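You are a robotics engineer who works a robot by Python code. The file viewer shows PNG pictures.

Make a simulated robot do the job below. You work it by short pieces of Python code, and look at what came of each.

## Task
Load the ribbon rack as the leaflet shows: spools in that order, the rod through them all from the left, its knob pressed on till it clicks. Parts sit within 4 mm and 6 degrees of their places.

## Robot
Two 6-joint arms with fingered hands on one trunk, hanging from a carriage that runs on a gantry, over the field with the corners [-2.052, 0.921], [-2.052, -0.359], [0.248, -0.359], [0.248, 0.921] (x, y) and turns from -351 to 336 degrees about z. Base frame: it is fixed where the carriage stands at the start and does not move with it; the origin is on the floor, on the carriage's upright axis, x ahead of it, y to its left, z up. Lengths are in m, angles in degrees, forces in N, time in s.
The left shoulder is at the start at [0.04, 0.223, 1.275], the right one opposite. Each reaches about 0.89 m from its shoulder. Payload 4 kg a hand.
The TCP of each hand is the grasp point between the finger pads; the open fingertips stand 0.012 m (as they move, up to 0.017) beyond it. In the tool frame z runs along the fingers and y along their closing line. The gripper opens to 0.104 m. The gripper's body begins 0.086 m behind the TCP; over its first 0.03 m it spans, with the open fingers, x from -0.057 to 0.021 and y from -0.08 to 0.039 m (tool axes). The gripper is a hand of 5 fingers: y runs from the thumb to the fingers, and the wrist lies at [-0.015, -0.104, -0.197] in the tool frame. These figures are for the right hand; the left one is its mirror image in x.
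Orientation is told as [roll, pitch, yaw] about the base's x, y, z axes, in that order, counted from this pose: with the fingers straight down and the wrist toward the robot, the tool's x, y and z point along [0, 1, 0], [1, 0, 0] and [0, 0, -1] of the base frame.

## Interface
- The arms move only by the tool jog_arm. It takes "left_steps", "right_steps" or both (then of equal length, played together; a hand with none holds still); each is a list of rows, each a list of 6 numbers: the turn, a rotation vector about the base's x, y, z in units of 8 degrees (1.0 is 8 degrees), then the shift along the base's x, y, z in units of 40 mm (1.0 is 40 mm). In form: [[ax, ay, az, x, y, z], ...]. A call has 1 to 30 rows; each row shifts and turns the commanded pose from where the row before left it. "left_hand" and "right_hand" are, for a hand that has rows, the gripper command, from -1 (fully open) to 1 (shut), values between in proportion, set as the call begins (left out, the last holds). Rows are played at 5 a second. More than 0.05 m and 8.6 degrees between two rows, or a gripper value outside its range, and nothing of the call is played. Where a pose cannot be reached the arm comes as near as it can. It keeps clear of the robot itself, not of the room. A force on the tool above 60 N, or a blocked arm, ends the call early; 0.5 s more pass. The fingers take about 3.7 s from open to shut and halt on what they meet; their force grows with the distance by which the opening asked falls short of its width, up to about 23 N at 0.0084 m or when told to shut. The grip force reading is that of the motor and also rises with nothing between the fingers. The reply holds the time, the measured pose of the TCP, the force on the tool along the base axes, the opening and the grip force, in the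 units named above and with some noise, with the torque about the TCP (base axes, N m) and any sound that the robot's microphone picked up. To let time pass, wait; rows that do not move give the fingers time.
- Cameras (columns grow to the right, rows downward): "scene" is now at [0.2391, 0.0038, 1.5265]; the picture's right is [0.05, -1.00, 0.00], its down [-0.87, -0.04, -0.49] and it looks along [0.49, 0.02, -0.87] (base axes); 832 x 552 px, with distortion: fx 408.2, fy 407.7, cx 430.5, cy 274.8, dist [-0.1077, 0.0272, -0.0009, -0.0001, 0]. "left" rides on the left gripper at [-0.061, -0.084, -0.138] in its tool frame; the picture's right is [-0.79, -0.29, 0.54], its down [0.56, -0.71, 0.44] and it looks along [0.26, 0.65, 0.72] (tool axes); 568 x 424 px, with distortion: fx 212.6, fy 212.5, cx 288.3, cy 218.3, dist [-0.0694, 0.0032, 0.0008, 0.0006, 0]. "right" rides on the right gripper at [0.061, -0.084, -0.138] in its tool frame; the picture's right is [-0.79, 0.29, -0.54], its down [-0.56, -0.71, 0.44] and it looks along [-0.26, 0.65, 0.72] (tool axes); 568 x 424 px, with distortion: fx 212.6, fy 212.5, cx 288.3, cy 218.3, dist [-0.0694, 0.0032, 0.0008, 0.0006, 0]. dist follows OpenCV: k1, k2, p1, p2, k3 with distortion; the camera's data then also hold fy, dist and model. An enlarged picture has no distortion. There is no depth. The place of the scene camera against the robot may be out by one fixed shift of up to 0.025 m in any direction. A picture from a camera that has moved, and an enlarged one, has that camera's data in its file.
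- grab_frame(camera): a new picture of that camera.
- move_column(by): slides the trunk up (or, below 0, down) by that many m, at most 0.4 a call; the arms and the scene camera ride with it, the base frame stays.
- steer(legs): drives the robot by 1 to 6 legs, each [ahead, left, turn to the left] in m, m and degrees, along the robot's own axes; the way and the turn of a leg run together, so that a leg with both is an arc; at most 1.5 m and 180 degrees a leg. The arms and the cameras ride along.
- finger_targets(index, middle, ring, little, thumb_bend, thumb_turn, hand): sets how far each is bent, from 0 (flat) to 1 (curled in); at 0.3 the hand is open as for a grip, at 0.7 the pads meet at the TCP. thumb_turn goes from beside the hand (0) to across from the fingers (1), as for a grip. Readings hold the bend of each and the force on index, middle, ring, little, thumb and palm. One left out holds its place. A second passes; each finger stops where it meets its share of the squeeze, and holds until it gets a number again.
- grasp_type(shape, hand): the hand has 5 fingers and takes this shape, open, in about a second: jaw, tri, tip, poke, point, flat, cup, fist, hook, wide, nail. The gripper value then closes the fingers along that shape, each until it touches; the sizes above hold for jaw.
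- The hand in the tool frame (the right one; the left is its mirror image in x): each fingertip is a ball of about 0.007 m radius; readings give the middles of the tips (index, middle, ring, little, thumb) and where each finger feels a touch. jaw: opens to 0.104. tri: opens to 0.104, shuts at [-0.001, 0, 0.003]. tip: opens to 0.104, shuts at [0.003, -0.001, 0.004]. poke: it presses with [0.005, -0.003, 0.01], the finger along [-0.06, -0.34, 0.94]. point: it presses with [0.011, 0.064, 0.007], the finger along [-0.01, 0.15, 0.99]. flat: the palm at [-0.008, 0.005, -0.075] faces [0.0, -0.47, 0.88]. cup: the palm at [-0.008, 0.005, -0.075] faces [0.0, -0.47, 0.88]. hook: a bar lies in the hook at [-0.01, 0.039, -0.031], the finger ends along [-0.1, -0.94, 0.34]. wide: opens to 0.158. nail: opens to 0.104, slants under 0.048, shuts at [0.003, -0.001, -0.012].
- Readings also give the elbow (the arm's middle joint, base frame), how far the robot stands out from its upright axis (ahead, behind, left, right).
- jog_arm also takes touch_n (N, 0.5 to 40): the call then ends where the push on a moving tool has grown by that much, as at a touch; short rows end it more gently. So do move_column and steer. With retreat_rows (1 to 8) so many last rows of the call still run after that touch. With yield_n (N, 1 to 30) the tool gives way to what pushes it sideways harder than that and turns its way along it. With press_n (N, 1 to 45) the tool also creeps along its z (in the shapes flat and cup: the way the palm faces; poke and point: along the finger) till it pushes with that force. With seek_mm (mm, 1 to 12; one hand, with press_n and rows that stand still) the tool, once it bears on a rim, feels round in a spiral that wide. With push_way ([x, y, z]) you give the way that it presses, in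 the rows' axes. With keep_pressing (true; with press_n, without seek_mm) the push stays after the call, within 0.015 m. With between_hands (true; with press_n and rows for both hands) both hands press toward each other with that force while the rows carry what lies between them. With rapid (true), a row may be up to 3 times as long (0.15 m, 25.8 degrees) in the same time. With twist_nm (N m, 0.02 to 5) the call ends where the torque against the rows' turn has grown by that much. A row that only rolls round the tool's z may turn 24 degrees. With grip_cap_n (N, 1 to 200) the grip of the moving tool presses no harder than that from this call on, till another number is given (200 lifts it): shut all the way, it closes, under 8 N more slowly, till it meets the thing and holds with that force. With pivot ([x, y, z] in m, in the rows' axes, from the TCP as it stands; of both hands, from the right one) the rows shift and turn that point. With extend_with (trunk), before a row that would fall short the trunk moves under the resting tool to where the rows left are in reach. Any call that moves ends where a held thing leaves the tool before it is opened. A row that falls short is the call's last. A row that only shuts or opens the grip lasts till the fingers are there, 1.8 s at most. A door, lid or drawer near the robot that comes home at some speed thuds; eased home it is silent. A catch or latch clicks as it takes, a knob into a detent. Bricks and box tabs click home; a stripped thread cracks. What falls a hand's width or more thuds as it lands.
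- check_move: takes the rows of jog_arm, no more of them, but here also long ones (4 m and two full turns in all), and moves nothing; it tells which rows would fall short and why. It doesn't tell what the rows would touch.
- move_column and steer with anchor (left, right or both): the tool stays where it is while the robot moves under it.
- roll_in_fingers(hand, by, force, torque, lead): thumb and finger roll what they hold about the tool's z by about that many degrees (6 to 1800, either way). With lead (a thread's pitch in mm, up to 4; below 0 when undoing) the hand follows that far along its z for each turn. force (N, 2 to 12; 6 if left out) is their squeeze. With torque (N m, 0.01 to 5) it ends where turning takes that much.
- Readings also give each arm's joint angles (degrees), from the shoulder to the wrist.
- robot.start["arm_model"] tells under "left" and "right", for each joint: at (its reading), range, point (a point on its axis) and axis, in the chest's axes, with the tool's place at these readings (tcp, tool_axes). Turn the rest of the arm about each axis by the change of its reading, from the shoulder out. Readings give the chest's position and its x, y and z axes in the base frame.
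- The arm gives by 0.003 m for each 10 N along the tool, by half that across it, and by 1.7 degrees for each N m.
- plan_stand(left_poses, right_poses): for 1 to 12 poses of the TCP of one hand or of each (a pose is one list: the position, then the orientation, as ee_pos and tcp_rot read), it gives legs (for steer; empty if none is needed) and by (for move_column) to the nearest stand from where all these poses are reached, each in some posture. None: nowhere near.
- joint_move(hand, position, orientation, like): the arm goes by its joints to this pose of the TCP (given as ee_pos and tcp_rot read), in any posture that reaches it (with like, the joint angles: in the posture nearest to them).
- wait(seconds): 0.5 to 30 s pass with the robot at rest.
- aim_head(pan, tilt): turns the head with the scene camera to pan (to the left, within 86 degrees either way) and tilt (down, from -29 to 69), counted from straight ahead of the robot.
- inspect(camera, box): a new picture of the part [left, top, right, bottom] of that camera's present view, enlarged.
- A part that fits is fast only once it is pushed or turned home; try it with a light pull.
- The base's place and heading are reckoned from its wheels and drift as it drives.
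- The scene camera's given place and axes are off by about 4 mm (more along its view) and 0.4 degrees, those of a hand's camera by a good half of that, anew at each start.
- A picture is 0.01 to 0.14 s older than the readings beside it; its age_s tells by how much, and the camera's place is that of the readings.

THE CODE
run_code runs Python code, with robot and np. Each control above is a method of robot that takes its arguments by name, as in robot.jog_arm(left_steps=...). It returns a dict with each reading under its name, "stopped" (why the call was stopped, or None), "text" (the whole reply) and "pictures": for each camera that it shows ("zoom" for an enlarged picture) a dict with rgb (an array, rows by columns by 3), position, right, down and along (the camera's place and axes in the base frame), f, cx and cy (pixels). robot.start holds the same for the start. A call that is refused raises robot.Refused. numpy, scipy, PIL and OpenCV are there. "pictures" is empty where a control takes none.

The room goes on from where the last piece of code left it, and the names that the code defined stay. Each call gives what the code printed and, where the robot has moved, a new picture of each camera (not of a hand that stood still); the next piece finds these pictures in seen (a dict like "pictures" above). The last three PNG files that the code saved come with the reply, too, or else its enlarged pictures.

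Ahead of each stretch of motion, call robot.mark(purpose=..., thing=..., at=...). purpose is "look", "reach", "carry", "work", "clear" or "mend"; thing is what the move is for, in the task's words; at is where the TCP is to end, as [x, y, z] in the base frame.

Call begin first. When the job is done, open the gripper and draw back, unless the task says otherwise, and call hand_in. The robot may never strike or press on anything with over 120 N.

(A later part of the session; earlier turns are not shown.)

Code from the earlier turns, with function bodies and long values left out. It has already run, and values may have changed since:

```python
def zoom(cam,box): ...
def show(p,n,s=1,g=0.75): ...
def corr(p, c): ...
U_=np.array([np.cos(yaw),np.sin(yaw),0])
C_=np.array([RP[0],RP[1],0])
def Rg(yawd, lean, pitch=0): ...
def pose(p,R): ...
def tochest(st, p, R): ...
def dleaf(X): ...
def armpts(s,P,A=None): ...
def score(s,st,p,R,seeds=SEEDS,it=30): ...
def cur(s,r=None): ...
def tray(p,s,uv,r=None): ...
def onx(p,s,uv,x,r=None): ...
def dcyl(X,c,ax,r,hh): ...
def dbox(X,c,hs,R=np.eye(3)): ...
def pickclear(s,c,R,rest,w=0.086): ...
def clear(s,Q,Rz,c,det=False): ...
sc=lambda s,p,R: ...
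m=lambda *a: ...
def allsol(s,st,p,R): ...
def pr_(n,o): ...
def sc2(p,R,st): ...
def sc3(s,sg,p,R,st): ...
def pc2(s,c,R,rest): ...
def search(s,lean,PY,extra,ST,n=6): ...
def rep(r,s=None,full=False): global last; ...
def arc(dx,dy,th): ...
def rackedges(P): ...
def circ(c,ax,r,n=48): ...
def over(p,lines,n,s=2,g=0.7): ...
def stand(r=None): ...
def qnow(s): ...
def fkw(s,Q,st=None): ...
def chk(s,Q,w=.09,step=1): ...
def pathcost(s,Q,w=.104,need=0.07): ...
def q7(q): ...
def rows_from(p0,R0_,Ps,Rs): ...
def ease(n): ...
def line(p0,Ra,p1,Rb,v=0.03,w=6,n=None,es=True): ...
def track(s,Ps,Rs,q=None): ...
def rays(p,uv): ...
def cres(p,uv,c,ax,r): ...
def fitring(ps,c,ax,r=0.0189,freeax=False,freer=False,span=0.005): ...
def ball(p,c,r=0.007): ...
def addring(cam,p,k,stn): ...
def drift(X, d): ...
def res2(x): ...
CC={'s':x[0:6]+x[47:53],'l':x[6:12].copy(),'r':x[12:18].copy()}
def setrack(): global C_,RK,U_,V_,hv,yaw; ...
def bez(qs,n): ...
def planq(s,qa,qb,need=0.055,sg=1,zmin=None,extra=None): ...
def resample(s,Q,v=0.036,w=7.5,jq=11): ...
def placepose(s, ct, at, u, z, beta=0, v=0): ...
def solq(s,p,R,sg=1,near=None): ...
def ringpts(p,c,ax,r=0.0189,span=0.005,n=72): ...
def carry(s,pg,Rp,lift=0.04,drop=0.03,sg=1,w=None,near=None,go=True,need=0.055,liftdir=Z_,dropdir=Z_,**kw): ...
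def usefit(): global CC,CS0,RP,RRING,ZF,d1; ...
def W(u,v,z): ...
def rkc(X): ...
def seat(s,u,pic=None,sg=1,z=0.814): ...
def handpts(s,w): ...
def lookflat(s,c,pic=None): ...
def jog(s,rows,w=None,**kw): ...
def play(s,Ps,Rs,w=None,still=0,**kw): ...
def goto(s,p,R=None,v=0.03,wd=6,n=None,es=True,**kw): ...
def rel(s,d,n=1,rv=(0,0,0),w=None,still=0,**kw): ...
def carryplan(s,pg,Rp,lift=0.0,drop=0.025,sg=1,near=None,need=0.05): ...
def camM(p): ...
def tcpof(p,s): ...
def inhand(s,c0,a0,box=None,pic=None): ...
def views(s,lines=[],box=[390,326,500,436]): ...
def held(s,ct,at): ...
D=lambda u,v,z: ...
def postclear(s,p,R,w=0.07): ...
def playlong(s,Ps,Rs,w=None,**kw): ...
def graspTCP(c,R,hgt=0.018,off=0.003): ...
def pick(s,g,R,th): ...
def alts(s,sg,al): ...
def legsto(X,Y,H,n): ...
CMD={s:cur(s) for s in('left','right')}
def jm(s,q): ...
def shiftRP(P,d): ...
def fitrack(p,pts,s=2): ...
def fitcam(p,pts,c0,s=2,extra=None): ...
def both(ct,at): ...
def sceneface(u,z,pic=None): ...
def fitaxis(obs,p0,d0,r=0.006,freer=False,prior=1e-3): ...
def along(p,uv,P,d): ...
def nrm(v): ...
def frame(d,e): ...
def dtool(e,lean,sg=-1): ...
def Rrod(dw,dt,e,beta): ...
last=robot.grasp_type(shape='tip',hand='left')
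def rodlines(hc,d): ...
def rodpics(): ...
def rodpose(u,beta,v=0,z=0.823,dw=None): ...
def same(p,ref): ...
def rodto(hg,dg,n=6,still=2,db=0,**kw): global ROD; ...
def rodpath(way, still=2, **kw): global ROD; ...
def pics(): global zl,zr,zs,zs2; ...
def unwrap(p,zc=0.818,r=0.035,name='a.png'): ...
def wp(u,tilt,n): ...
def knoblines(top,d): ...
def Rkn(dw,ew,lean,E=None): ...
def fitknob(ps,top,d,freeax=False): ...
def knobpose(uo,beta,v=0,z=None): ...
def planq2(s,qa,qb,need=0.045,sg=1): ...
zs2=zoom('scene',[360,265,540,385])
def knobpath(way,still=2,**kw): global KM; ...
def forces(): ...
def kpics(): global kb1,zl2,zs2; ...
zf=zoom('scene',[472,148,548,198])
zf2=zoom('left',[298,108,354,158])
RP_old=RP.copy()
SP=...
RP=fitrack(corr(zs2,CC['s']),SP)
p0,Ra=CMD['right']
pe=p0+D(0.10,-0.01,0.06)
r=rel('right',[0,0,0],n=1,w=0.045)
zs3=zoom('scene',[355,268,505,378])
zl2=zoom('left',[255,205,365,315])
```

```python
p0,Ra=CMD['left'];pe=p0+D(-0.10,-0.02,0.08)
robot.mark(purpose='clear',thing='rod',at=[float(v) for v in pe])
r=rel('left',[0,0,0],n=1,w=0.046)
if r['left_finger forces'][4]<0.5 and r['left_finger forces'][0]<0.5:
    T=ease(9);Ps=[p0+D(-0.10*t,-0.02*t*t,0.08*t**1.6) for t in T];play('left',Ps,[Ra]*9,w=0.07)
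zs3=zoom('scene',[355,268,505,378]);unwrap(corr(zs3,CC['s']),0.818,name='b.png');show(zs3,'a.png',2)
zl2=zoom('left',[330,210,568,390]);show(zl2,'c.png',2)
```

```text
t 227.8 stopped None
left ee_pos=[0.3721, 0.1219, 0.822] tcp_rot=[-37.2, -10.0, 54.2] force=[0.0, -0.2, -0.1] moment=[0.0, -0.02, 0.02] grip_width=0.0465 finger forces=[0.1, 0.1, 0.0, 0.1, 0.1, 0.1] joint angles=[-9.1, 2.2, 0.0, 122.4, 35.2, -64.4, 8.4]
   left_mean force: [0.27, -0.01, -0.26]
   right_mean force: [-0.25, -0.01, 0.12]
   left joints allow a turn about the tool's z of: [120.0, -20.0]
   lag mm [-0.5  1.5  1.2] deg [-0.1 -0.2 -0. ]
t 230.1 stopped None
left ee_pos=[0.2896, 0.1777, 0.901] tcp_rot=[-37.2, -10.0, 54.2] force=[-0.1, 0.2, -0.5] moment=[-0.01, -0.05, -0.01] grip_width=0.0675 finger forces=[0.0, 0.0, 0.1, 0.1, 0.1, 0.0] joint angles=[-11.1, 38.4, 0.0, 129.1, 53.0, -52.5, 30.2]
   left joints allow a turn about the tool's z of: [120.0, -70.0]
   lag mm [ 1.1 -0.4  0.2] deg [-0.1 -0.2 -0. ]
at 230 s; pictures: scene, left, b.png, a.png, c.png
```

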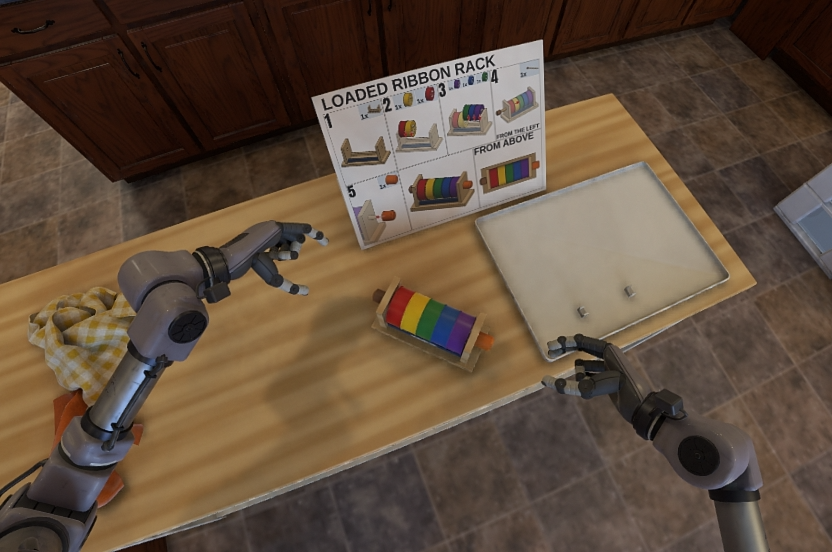

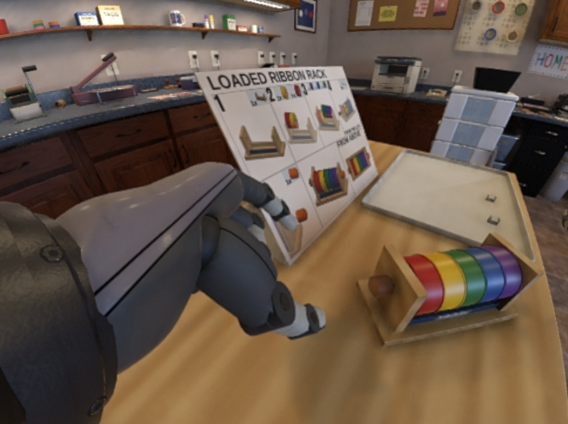

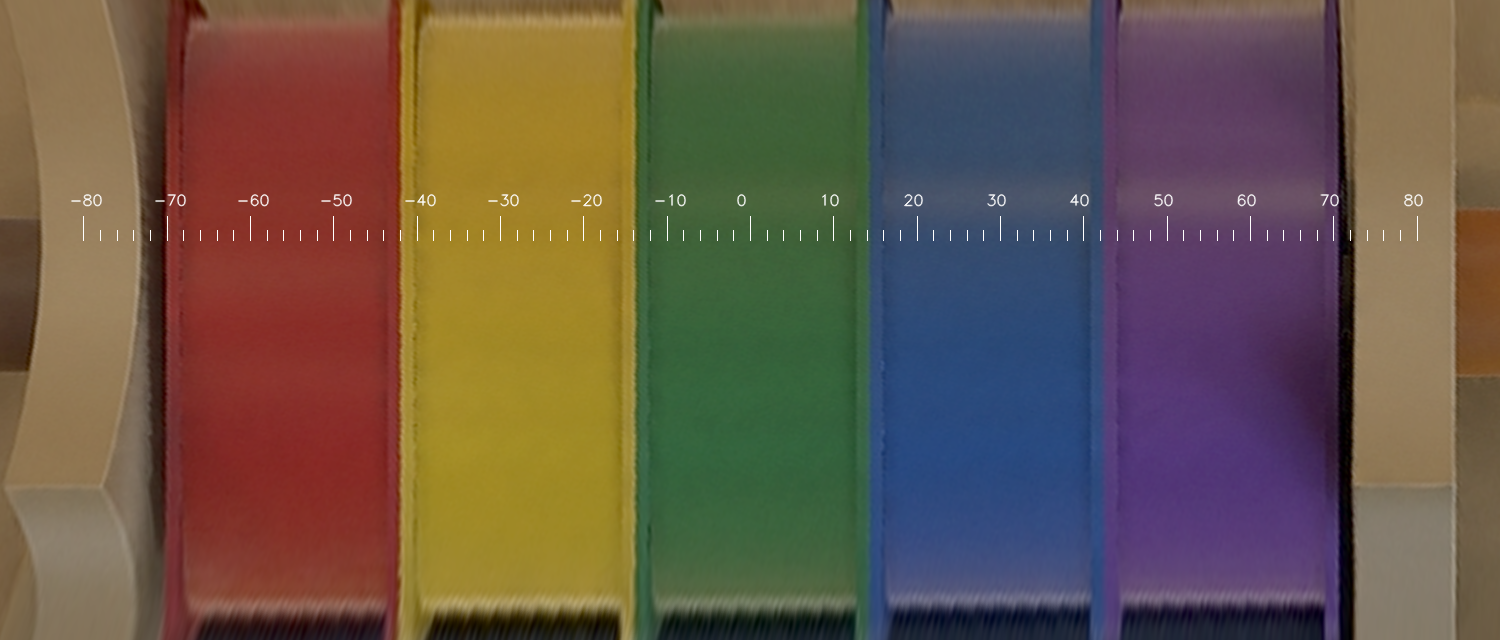

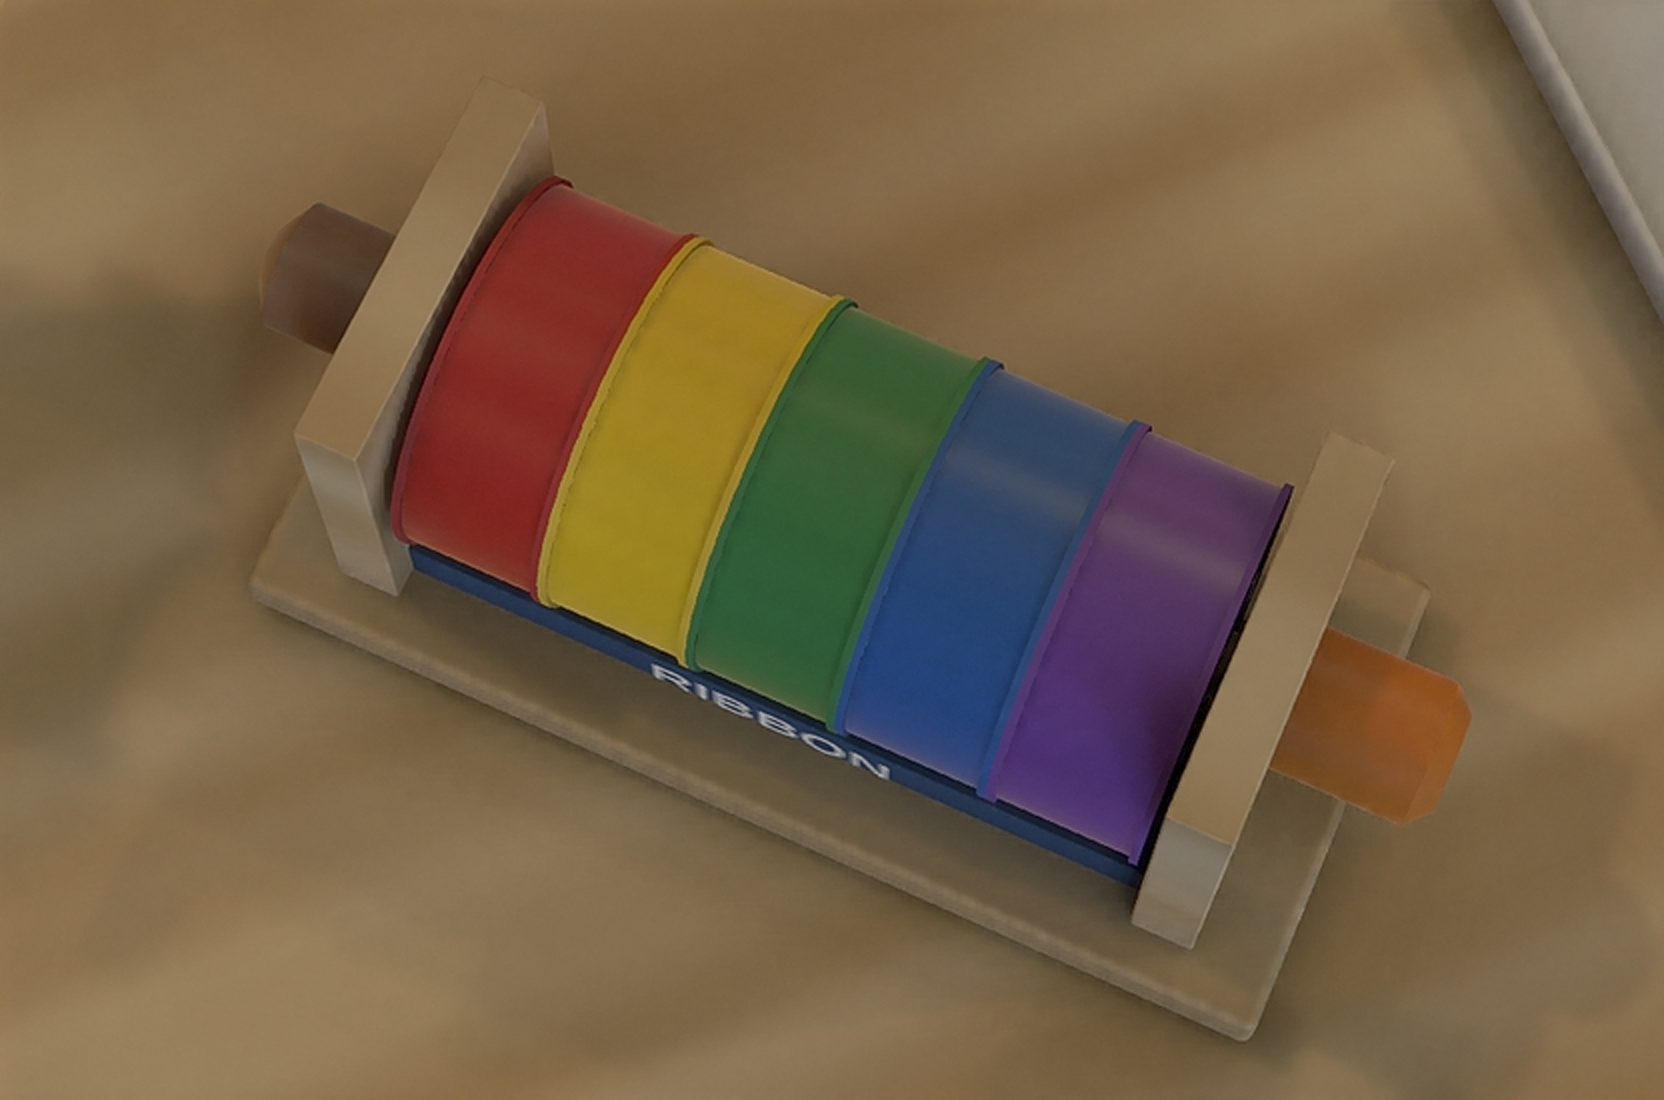

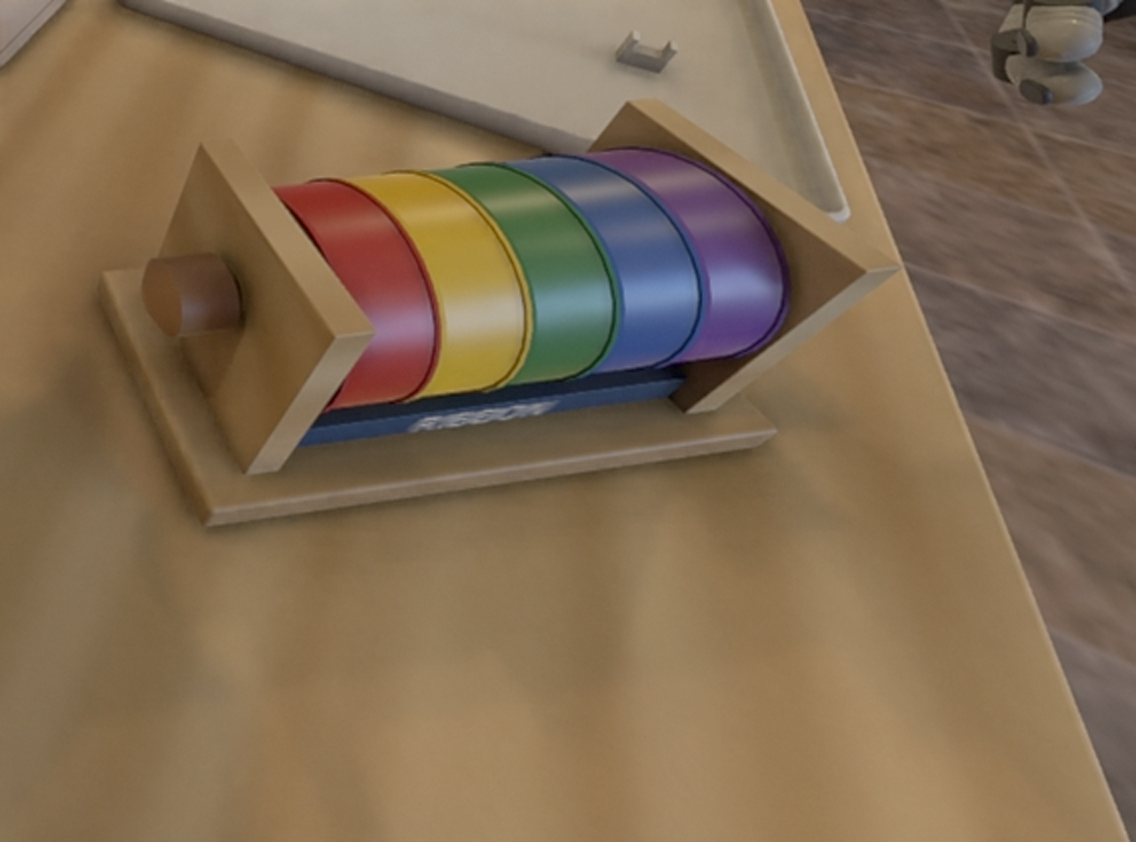

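```python
show(zoom('scene',[300,35,560,385]),'a.png',2);show(zoom('right',[140,210,300,330]),'b.png',2)
for s in('left','right'):
    p,R=cur(s);HP,Hr=handpts(s,last[s+'_grip_width']);X=HP@R.T+p
    print(s,(np.minimum(dbox(X,C_+[0,0,.81],np.array([.085,.036,.044]),RK),dbox(X,C_+[0,0,.824],np.array([.114,.013,.013]),RK))-Hr).min())
print('rack moved',np.linalg.norm(RP[:2]-[0.4403,0.0493]))
```

```text
left 0.09950342314662347
right 0.08326831608169868
rack moved 0.006249098043264964
at 230 s; pictures: a.png, b.png
```

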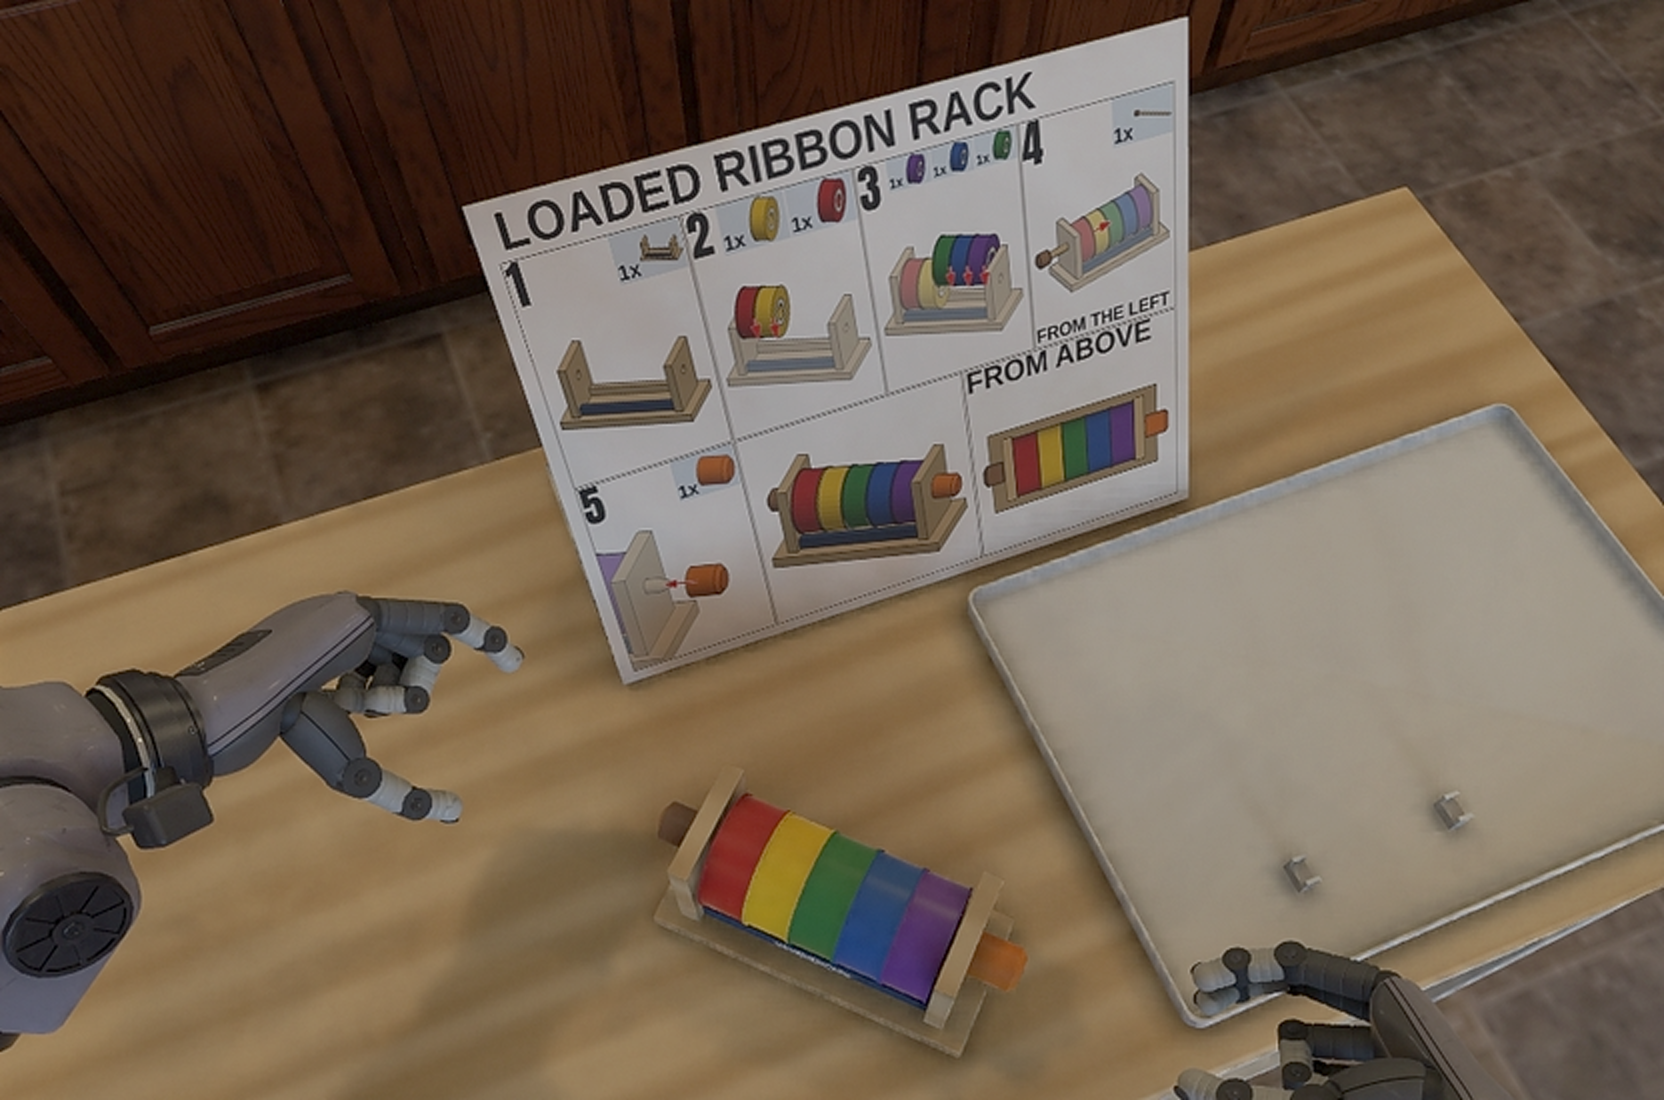

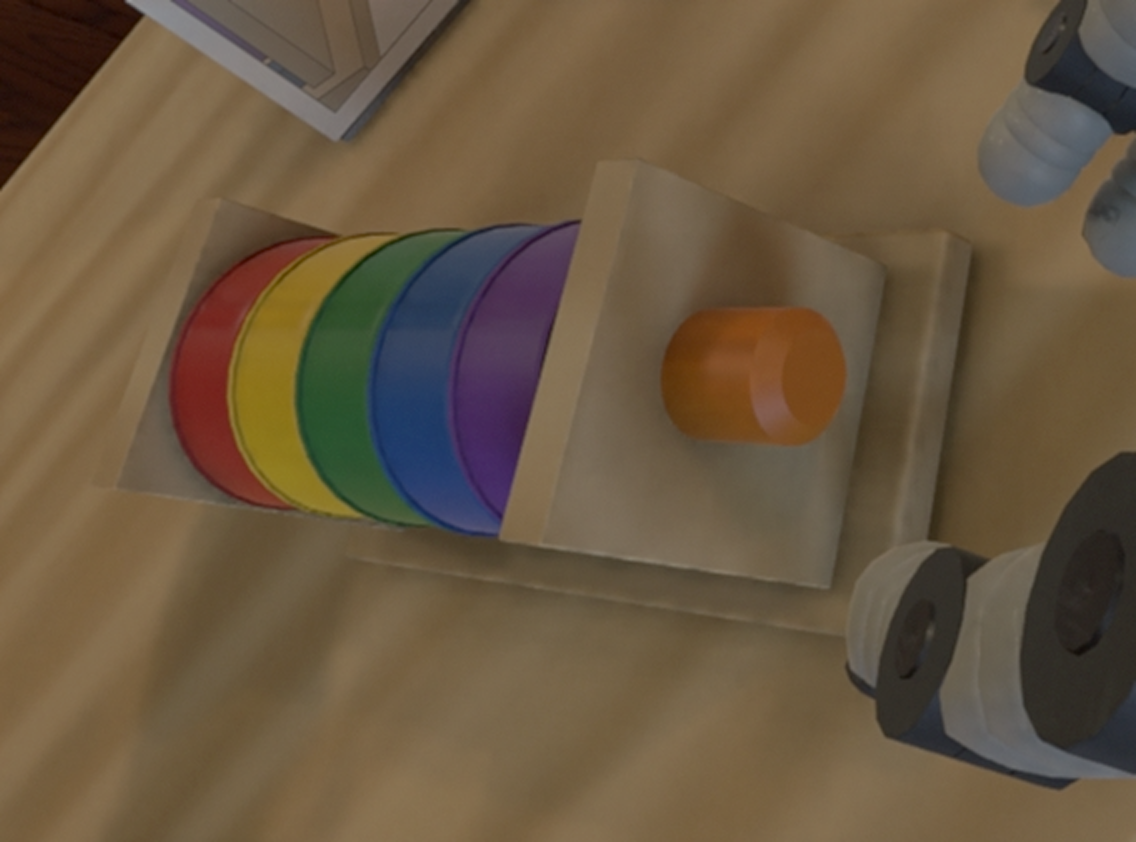

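Request:
hand_in()

```text
Handed in.
```

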